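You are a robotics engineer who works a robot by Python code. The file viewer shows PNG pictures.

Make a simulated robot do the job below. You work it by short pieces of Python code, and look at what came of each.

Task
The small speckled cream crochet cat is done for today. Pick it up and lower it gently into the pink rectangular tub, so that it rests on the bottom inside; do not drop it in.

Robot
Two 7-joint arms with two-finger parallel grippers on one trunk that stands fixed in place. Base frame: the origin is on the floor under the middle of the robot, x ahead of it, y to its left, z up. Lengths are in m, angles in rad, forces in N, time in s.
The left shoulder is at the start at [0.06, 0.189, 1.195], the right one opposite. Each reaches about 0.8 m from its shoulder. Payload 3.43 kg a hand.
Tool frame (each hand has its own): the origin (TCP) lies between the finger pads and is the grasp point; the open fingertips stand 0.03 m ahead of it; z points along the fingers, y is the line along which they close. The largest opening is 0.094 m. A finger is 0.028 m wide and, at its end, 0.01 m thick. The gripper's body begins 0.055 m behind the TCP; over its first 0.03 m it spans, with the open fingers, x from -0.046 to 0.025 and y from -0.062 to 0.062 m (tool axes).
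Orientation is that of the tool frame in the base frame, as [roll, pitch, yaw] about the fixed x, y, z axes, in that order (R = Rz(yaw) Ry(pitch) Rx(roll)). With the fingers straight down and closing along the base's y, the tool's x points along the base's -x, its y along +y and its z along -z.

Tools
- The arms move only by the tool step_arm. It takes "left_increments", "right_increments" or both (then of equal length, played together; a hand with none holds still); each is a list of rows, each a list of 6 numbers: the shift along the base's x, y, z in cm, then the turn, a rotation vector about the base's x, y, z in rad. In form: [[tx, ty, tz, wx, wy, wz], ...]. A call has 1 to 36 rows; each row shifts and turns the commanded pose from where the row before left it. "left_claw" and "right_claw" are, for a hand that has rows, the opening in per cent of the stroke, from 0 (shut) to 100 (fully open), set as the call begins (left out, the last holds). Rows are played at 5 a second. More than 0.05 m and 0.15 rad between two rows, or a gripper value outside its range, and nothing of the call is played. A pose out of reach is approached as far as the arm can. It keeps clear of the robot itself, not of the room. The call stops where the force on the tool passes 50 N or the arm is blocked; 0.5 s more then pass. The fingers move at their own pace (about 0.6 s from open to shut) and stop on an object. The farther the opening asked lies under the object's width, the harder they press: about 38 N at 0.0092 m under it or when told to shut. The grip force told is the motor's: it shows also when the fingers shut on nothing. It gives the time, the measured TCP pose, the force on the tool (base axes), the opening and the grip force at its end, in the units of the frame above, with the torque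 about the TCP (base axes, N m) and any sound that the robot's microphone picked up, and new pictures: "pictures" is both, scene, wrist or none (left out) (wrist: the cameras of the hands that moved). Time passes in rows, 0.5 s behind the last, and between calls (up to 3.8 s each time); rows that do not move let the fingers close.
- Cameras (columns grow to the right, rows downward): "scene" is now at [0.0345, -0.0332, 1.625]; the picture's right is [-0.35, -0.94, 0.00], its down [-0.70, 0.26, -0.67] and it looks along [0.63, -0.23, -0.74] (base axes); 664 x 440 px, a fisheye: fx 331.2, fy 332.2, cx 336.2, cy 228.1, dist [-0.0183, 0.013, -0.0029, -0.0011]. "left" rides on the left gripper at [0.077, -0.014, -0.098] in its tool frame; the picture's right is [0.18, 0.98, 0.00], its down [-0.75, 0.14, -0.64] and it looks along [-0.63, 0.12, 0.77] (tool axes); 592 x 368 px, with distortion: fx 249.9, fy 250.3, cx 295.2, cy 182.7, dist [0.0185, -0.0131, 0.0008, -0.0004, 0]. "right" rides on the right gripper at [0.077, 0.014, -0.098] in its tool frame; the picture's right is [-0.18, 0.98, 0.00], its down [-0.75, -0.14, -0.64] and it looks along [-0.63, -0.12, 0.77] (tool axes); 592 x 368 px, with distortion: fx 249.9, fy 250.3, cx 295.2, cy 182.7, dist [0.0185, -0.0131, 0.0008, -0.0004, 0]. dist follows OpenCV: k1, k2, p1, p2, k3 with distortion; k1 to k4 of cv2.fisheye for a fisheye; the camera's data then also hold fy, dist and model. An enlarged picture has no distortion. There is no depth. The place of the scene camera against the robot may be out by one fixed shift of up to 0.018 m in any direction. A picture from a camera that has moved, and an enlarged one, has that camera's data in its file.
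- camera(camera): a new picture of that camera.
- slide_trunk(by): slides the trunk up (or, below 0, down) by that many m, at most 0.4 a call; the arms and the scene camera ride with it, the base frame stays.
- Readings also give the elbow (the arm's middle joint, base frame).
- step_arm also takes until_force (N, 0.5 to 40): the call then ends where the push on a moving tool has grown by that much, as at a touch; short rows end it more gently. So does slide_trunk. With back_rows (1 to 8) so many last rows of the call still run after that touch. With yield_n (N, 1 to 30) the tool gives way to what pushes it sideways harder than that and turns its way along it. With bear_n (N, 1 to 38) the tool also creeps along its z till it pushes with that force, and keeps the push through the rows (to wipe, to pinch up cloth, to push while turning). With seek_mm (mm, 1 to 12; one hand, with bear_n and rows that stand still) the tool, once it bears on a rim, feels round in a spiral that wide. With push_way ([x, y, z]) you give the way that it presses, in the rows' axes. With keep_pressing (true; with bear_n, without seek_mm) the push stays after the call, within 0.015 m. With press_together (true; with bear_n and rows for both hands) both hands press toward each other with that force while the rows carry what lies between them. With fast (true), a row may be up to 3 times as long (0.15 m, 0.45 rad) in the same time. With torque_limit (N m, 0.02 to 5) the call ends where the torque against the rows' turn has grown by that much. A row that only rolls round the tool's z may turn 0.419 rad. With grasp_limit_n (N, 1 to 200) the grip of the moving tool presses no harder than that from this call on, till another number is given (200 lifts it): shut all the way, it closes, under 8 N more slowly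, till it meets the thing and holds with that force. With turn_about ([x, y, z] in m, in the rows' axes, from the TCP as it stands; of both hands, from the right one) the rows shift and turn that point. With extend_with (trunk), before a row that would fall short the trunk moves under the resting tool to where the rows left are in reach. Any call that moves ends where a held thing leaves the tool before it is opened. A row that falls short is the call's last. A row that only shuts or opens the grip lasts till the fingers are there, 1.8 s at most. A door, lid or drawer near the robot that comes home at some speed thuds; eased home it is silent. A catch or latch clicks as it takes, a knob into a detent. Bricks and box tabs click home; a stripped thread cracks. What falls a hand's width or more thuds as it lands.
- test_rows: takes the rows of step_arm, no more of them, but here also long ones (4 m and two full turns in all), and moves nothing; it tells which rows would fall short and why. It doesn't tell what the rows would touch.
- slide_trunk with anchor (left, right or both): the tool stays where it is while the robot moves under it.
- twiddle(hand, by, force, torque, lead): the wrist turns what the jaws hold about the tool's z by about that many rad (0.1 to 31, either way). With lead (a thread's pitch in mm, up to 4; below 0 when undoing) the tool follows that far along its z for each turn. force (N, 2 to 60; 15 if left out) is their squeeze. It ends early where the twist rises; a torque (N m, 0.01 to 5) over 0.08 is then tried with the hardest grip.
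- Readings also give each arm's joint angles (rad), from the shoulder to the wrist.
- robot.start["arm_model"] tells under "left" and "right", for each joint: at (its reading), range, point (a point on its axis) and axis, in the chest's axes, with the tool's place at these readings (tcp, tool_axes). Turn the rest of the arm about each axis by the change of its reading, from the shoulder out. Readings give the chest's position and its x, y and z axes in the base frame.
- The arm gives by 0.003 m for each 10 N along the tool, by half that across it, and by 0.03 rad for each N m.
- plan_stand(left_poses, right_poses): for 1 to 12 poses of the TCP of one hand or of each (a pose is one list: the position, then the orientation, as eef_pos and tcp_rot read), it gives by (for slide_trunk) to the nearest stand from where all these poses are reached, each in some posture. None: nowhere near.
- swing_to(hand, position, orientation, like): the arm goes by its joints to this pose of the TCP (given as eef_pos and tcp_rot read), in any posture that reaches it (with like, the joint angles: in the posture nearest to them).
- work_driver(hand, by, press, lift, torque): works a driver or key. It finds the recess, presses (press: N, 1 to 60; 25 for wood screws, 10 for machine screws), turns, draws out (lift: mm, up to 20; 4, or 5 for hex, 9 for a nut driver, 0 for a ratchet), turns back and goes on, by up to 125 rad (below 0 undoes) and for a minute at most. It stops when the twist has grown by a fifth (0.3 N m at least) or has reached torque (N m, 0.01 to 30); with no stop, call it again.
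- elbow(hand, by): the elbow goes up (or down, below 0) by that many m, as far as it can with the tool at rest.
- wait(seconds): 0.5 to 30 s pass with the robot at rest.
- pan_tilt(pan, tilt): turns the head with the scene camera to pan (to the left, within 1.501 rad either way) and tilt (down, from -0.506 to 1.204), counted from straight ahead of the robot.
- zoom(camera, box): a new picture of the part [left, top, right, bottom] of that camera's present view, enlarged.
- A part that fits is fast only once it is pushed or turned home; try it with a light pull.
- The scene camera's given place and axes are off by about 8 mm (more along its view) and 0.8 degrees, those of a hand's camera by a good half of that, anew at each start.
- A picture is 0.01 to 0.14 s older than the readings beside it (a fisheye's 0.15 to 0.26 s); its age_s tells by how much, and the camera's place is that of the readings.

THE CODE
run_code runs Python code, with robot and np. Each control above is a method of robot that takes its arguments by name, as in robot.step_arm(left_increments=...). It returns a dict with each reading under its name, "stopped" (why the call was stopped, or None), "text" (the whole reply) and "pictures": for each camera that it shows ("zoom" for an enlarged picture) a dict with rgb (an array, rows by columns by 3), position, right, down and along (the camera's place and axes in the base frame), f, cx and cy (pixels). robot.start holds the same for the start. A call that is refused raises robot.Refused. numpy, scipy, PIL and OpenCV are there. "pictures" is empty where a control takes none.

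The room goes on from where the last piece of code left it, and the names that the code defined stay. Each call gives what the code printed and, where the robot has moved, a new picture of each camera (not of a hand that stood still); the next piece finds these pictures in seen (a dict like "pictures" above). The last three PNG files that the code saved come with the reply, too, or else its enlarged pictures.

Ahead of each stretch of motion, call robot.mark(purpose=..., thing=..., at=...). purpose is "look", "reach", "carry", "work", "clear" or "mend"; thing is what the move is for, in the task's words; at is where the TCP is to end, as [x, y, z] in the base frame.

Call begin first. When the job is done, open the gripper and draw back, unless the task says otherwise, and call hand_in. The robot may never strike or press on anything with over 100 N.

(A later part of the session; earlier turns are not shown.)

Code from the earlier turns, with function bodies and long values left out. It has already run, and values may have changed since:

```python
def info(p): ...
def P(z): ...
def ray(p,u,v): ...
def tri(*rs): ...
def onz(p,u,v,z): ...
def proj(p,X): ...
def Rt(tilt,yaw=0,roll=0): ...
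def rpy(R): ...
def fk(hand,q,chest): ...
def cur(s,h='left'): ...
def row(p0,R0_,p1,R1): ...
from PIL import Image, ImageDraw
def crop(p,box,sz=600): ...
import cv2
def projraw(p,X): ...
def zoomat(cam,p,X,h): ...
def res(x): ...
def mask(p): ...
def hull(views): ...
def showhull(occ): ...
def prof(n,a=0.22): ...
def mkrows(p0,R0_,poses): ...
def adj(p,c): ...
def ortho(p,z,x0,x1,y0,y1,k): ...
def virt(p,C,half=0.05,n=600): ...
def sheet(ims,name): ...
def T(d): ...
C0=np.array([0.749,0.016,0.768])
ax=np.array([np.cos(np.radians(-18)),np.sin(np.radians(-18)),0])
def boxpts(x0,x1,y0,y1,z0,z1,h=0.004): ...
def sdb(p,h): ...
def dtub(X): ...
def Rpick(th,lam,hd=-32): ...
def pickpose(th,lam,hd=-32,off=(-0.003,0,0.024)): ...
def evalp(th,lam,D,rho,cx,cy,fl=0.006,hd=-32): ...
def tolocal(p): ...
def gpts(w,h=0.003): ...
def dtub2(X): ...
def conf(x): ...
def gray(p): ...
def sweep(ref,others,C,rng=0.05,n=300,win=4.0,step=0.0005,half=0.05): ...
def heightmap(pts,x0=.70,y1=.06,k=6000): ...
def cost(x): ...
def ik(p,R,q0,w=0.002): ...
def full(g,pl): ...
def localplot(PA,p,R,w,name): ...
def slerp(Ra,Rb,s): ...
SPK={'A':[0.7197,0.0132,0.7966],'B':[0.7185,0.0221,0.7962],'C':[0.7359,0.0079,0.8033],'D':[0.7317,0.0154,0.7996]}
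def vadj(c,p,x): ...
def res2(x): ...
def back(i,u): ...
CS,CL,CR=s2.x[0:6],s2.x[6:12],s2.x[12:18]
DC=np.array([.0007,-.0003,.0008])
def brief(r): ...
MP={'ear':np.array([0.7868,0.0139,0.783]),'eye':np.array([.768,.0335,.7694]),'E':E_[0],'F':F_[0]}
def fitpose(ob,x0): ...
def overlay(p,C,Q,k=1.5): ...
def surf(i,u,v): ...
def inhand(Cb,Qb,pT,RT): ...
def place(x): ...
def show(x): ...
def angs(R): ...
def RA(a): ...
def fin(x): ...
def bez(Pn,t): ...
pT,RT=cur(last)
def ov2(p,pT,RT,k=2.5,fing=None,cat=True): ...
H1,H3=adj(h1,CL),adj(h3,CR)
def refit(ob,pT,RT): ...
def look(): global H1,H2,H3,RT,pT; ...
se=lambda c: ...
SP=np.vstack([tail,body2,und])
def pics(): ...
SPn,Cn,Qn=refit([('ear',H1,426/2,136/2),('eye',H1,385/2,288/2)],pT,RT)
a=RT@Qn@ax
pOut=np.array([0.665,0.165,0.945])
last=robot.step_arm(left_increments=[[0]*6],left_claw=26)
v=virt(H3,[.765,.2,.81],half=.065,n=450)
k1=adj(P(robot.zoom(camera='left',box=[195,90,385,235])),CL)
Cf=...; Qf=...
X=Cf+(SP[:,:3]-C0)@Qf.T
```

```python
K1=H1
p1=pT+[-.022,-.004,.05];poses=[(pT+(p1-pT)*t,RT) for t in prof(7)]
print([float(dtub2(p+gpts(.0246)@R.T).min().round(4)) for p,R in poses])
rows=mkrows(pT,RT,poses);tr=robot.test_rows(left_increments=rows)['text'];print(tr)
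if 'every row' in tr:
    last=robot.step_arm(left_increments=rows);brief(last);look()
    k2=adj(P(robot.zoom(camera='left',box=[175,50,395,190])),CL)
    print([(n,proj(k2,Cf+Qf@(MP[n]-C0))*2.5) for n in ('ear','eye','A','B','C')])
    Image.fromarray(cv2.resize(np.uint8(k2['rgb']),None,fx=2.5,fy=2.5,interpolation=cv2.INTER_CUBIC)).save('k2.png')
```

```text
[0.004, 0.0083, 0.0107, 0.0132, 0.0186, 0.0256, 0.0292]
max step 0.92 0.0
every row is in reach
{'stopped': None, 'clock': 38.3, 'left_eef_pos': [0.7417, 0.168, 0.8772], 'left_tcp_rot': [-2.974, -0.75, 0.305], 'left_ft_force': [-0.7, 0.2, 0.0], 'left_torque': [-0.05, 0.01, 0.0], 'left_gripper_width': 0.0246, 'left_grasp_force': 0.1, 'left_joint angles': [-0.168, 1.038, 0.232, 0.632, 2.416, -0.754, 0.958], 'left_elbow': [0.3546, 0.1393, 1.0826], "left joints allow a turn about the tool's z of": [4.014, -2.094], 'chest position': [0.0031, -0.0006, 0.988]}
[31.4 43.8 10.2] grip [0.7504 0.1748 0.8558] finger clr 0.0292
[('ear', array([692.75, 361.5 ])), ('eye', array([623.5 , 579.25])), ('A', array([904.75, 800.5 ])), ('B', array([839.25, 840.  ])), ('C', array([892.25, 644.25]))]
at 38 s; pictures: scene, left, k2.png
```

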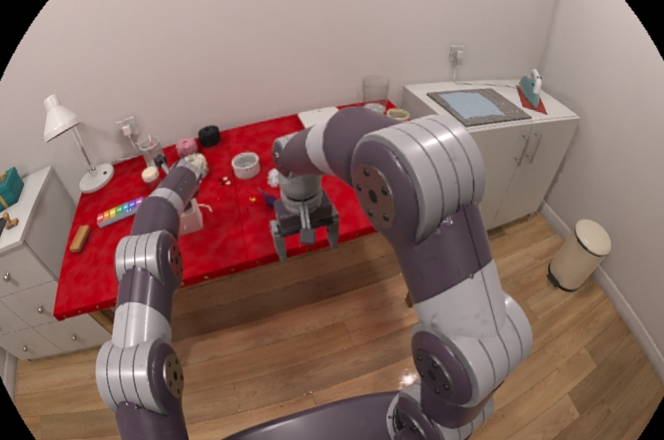

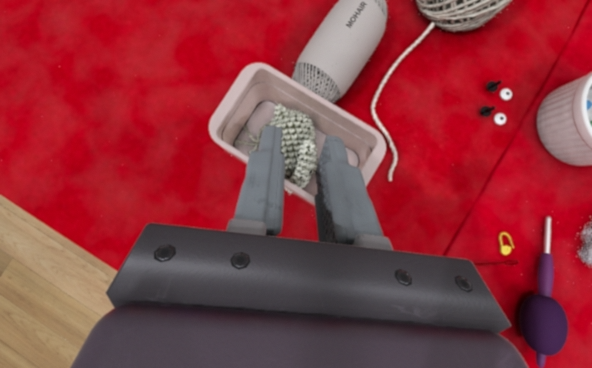

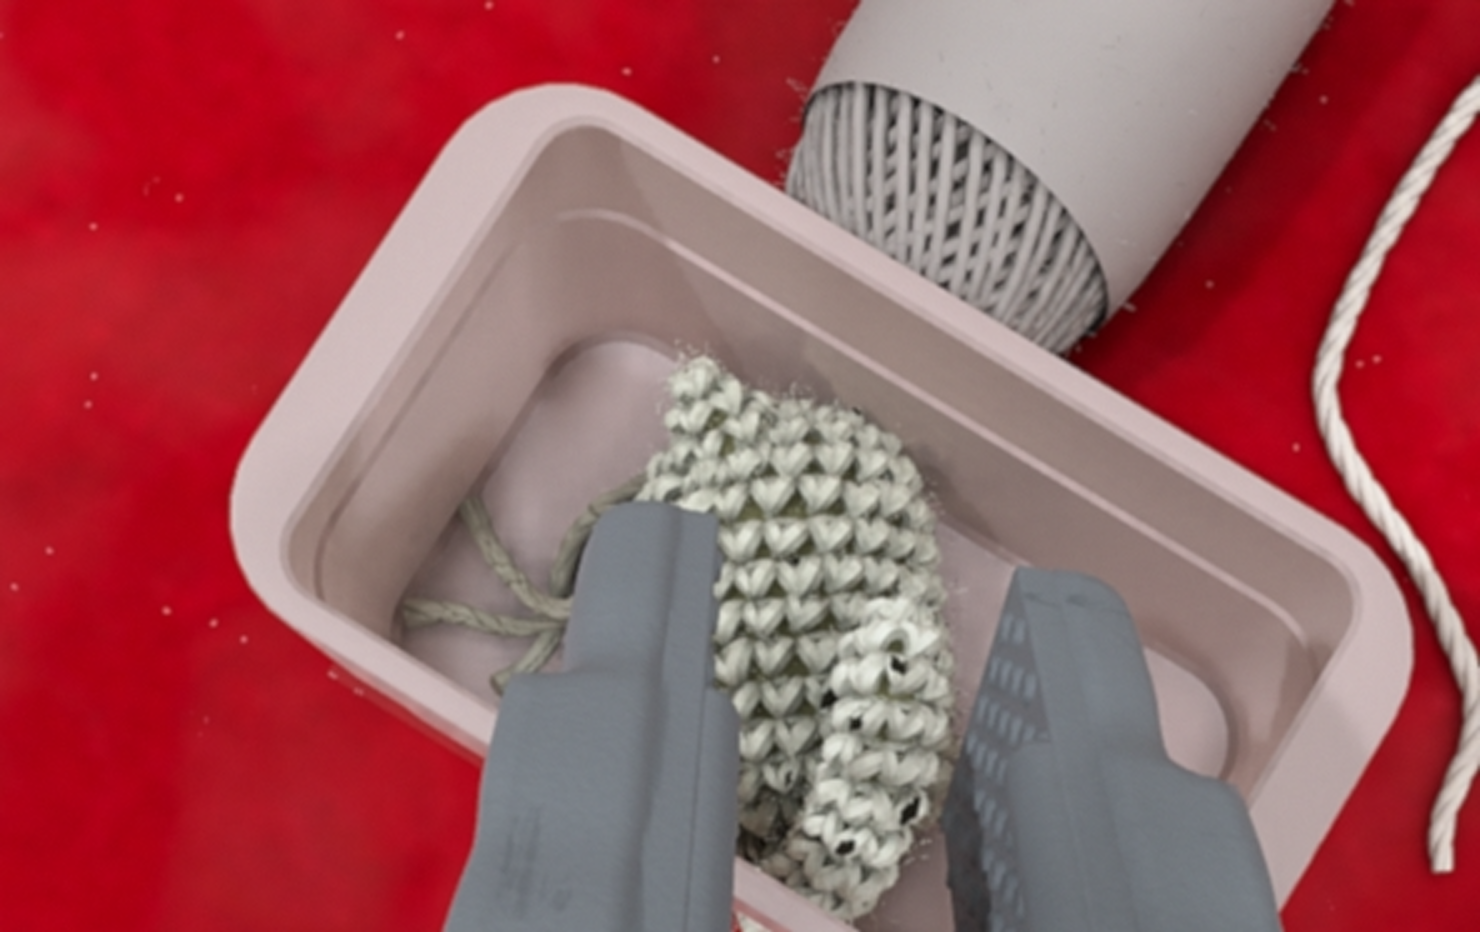

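```python
pOut=np.array([0.655,0.175,0.94]);poses=[(pT+(pOut-pT)*t,RT) for t in prof(8)]
rows=mkrows(pT,RT,poses);tr=robot.test_rows(left_increments=rows)['text'];print(tr,dtub2(pT+gpts(.094)@RT.T).min())
if 'every row' in tr:
    robot.mark(purpose='clear',thing='small speckled cream crochet cat',at=pOut.tolist())
    last=robot.step_arm(left_increments=rows,left_claw=100,pictures='both');brief(last)
    k3=adj(zoomat('left',last['pictures']['left'],[.774,.19,.795],55),CL);k4=adj(zoomat('scene',last['pictures']['scene'],[.78,.13,.78],55),CS)
    print([(n,proj(k3,Cf+Qf@(MP[n]-C0))*2.5) for n in ('ear','eye','A','B','C')])
    Image.fromarray(cv2.resize(np.uint8(k3['rgb']),None,fx=2.5,fy=2.5,interpolation=cv2.INTER_CUBIC)).save('k3.png')
    Image.fromarray(ov2(k4,pT,RT,1.4,cat=False)).save('k4.png')
```

```text
max step 1.58 0.0
every row is in reach 0.020597767756165286
{'stopped': None, 'clock': 40.4, 'left_eef_pos': [0.6546, 0.1758, 0.9412], 'left_tcp_rot': [-2.974, -0.749, 0.303], 'left_ft_force': [0.9, -0.7, 0.5], 'left_torque': [-0.02, -0.03, 0.02], 'left_gripper_width': 0.0938, 'left_grasp_force': 0.1, 'left_joint angles': [-0.182, 0.475, 0.515, 1.07, 2.278, -0.651, 1.145], 'left_elbow': [0.2833, 0.1465, 1.1861], "left joints allow a turn about the tool's z of": [4.189, -2.094], 'chest position': [0.0029, -0.0005, 0.988]}
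[('ear', array([637.75, 261.  ])), ('eye', array([556.25, 483.5 ])), ('A', array([871.5, 644.5])), ('B', array([810.25, 681.5 ])), ('C', array([866. , 491.5]))]
at 40 s; pictures: scene, left, k3.png, k4.png
```

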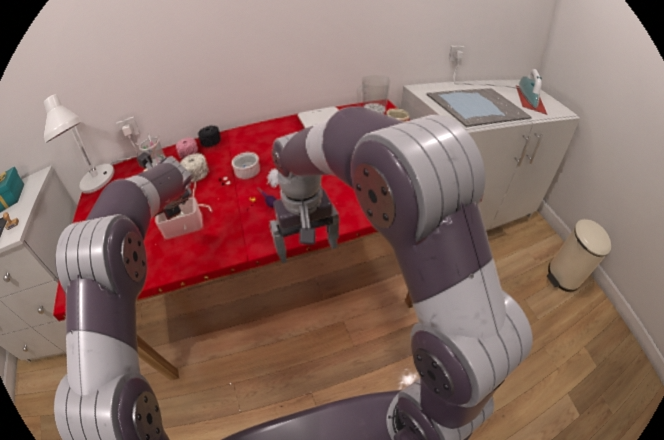

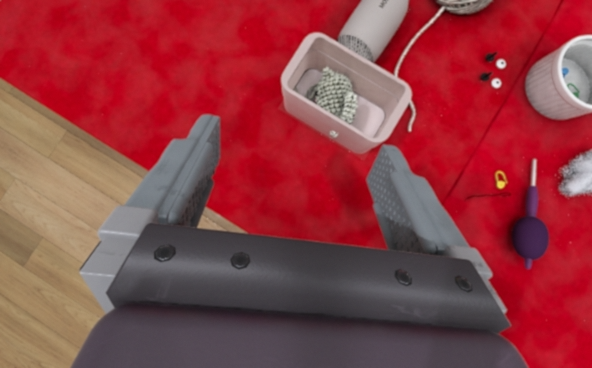

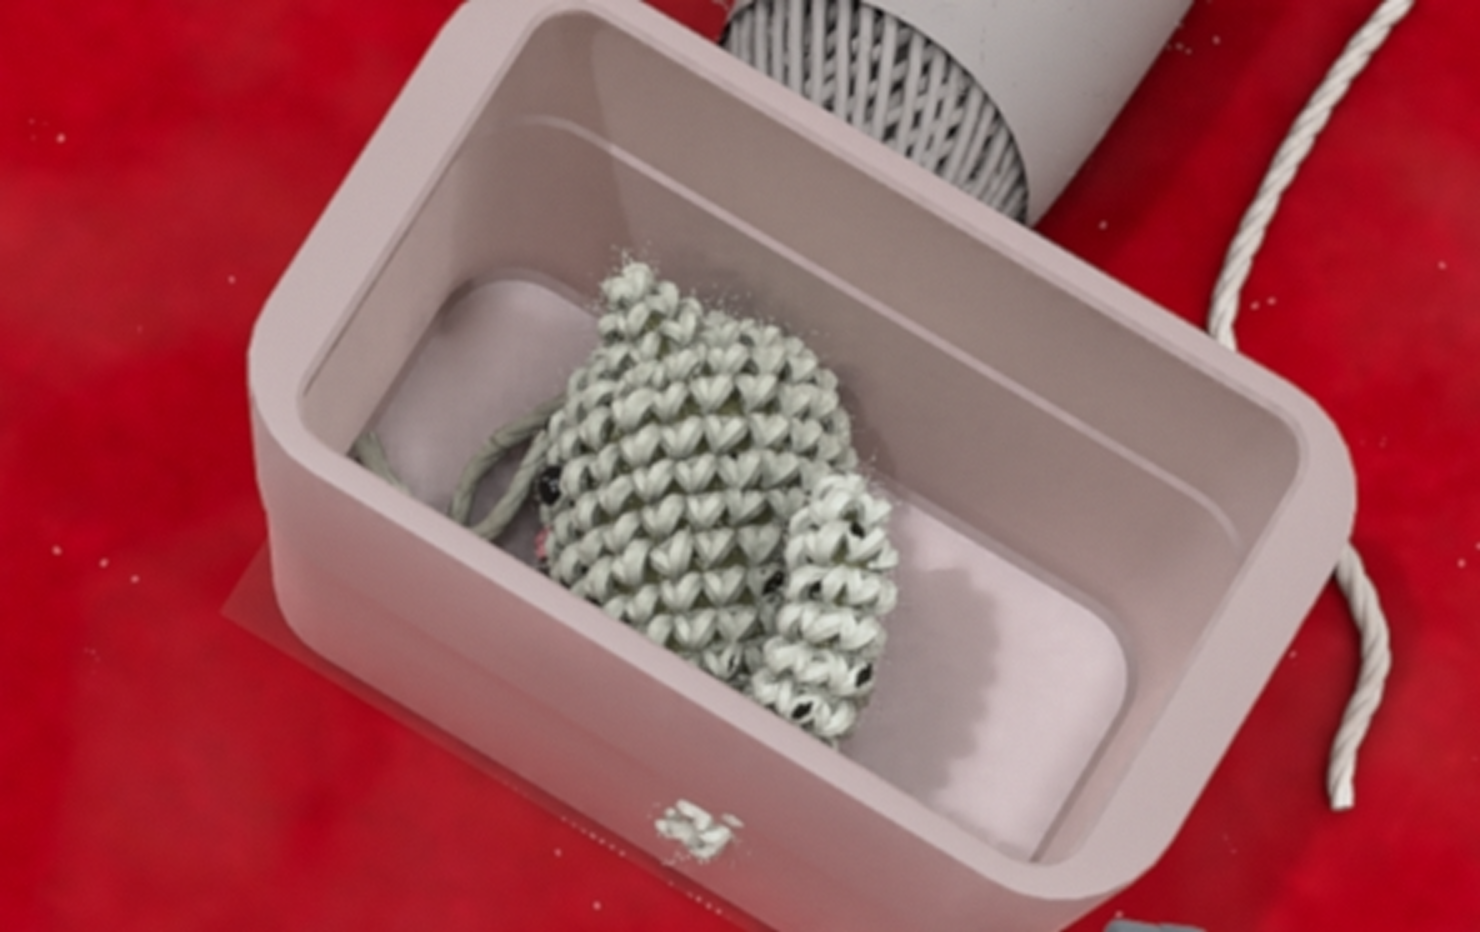

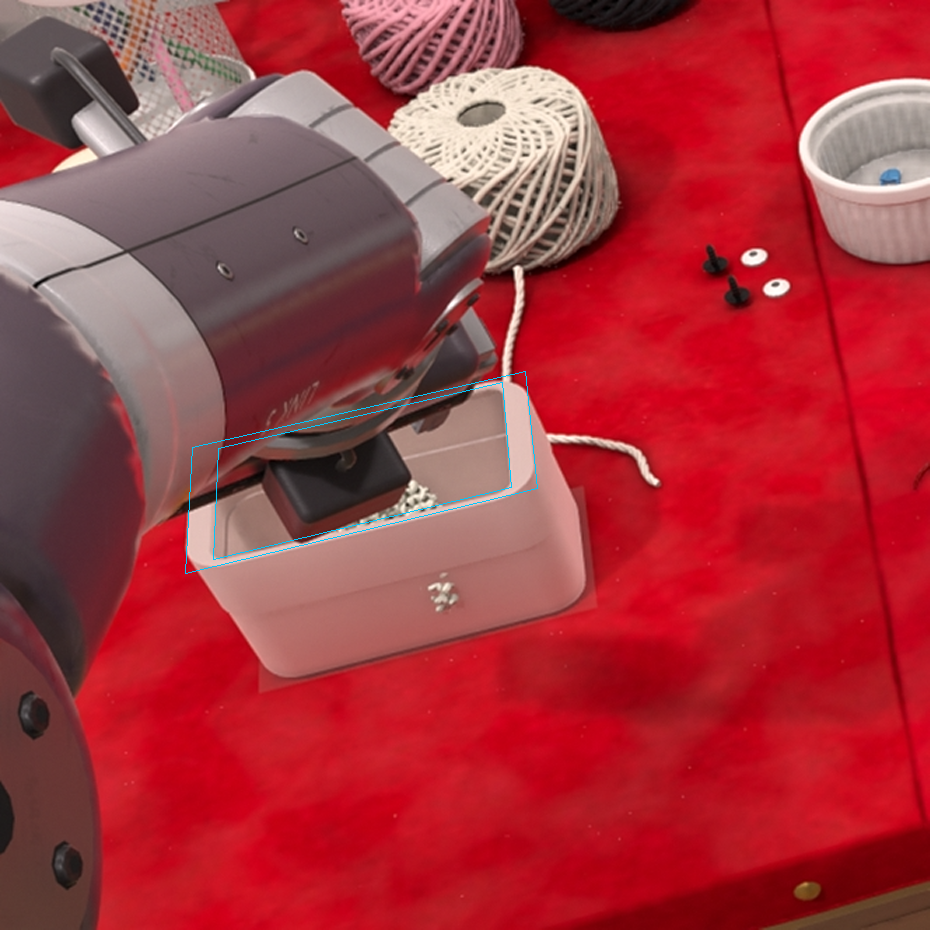

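```python
for n,u1,u3 in (('ear',(420,142),(630,275)),('eye',(372,290),(549,489)),('A',(576,483),(864,677)),('B',(526,510),(802,710)),('C',(563,352),(856,528))):
    X,e=tri(ray(K1,u1[0]/2,u1[1]/2),ray(k3,u3[0]/2.5,u3[1]/2.5));print(n,X,e,'above its height on the table',round(X[2]-MP[n][2]-DC[2],4))
```

```text
ear [0.797  0.2227 0.7868] [0.0001, 0.0001] above its height on the table 0.003
eye [0.771  0.2189 0.7734] [0.0006, 0.0006] above its height on the table 0.0032
A [0.7593 0.167  0.8003] [0.0005, 0.0005] above its height on the table 0.0029
B [0.7514 0.1716 0.8001] [0.0005, 0.0005] above its height on the table 0.0031
C [0.7759 0.1789 0.8007] [0.0014, 0.0014] above its height on the table -0.0034
at 40 s; pictures: none, as the robot has not moved
```

Request:
hand_in()

```text
Handed in.
```

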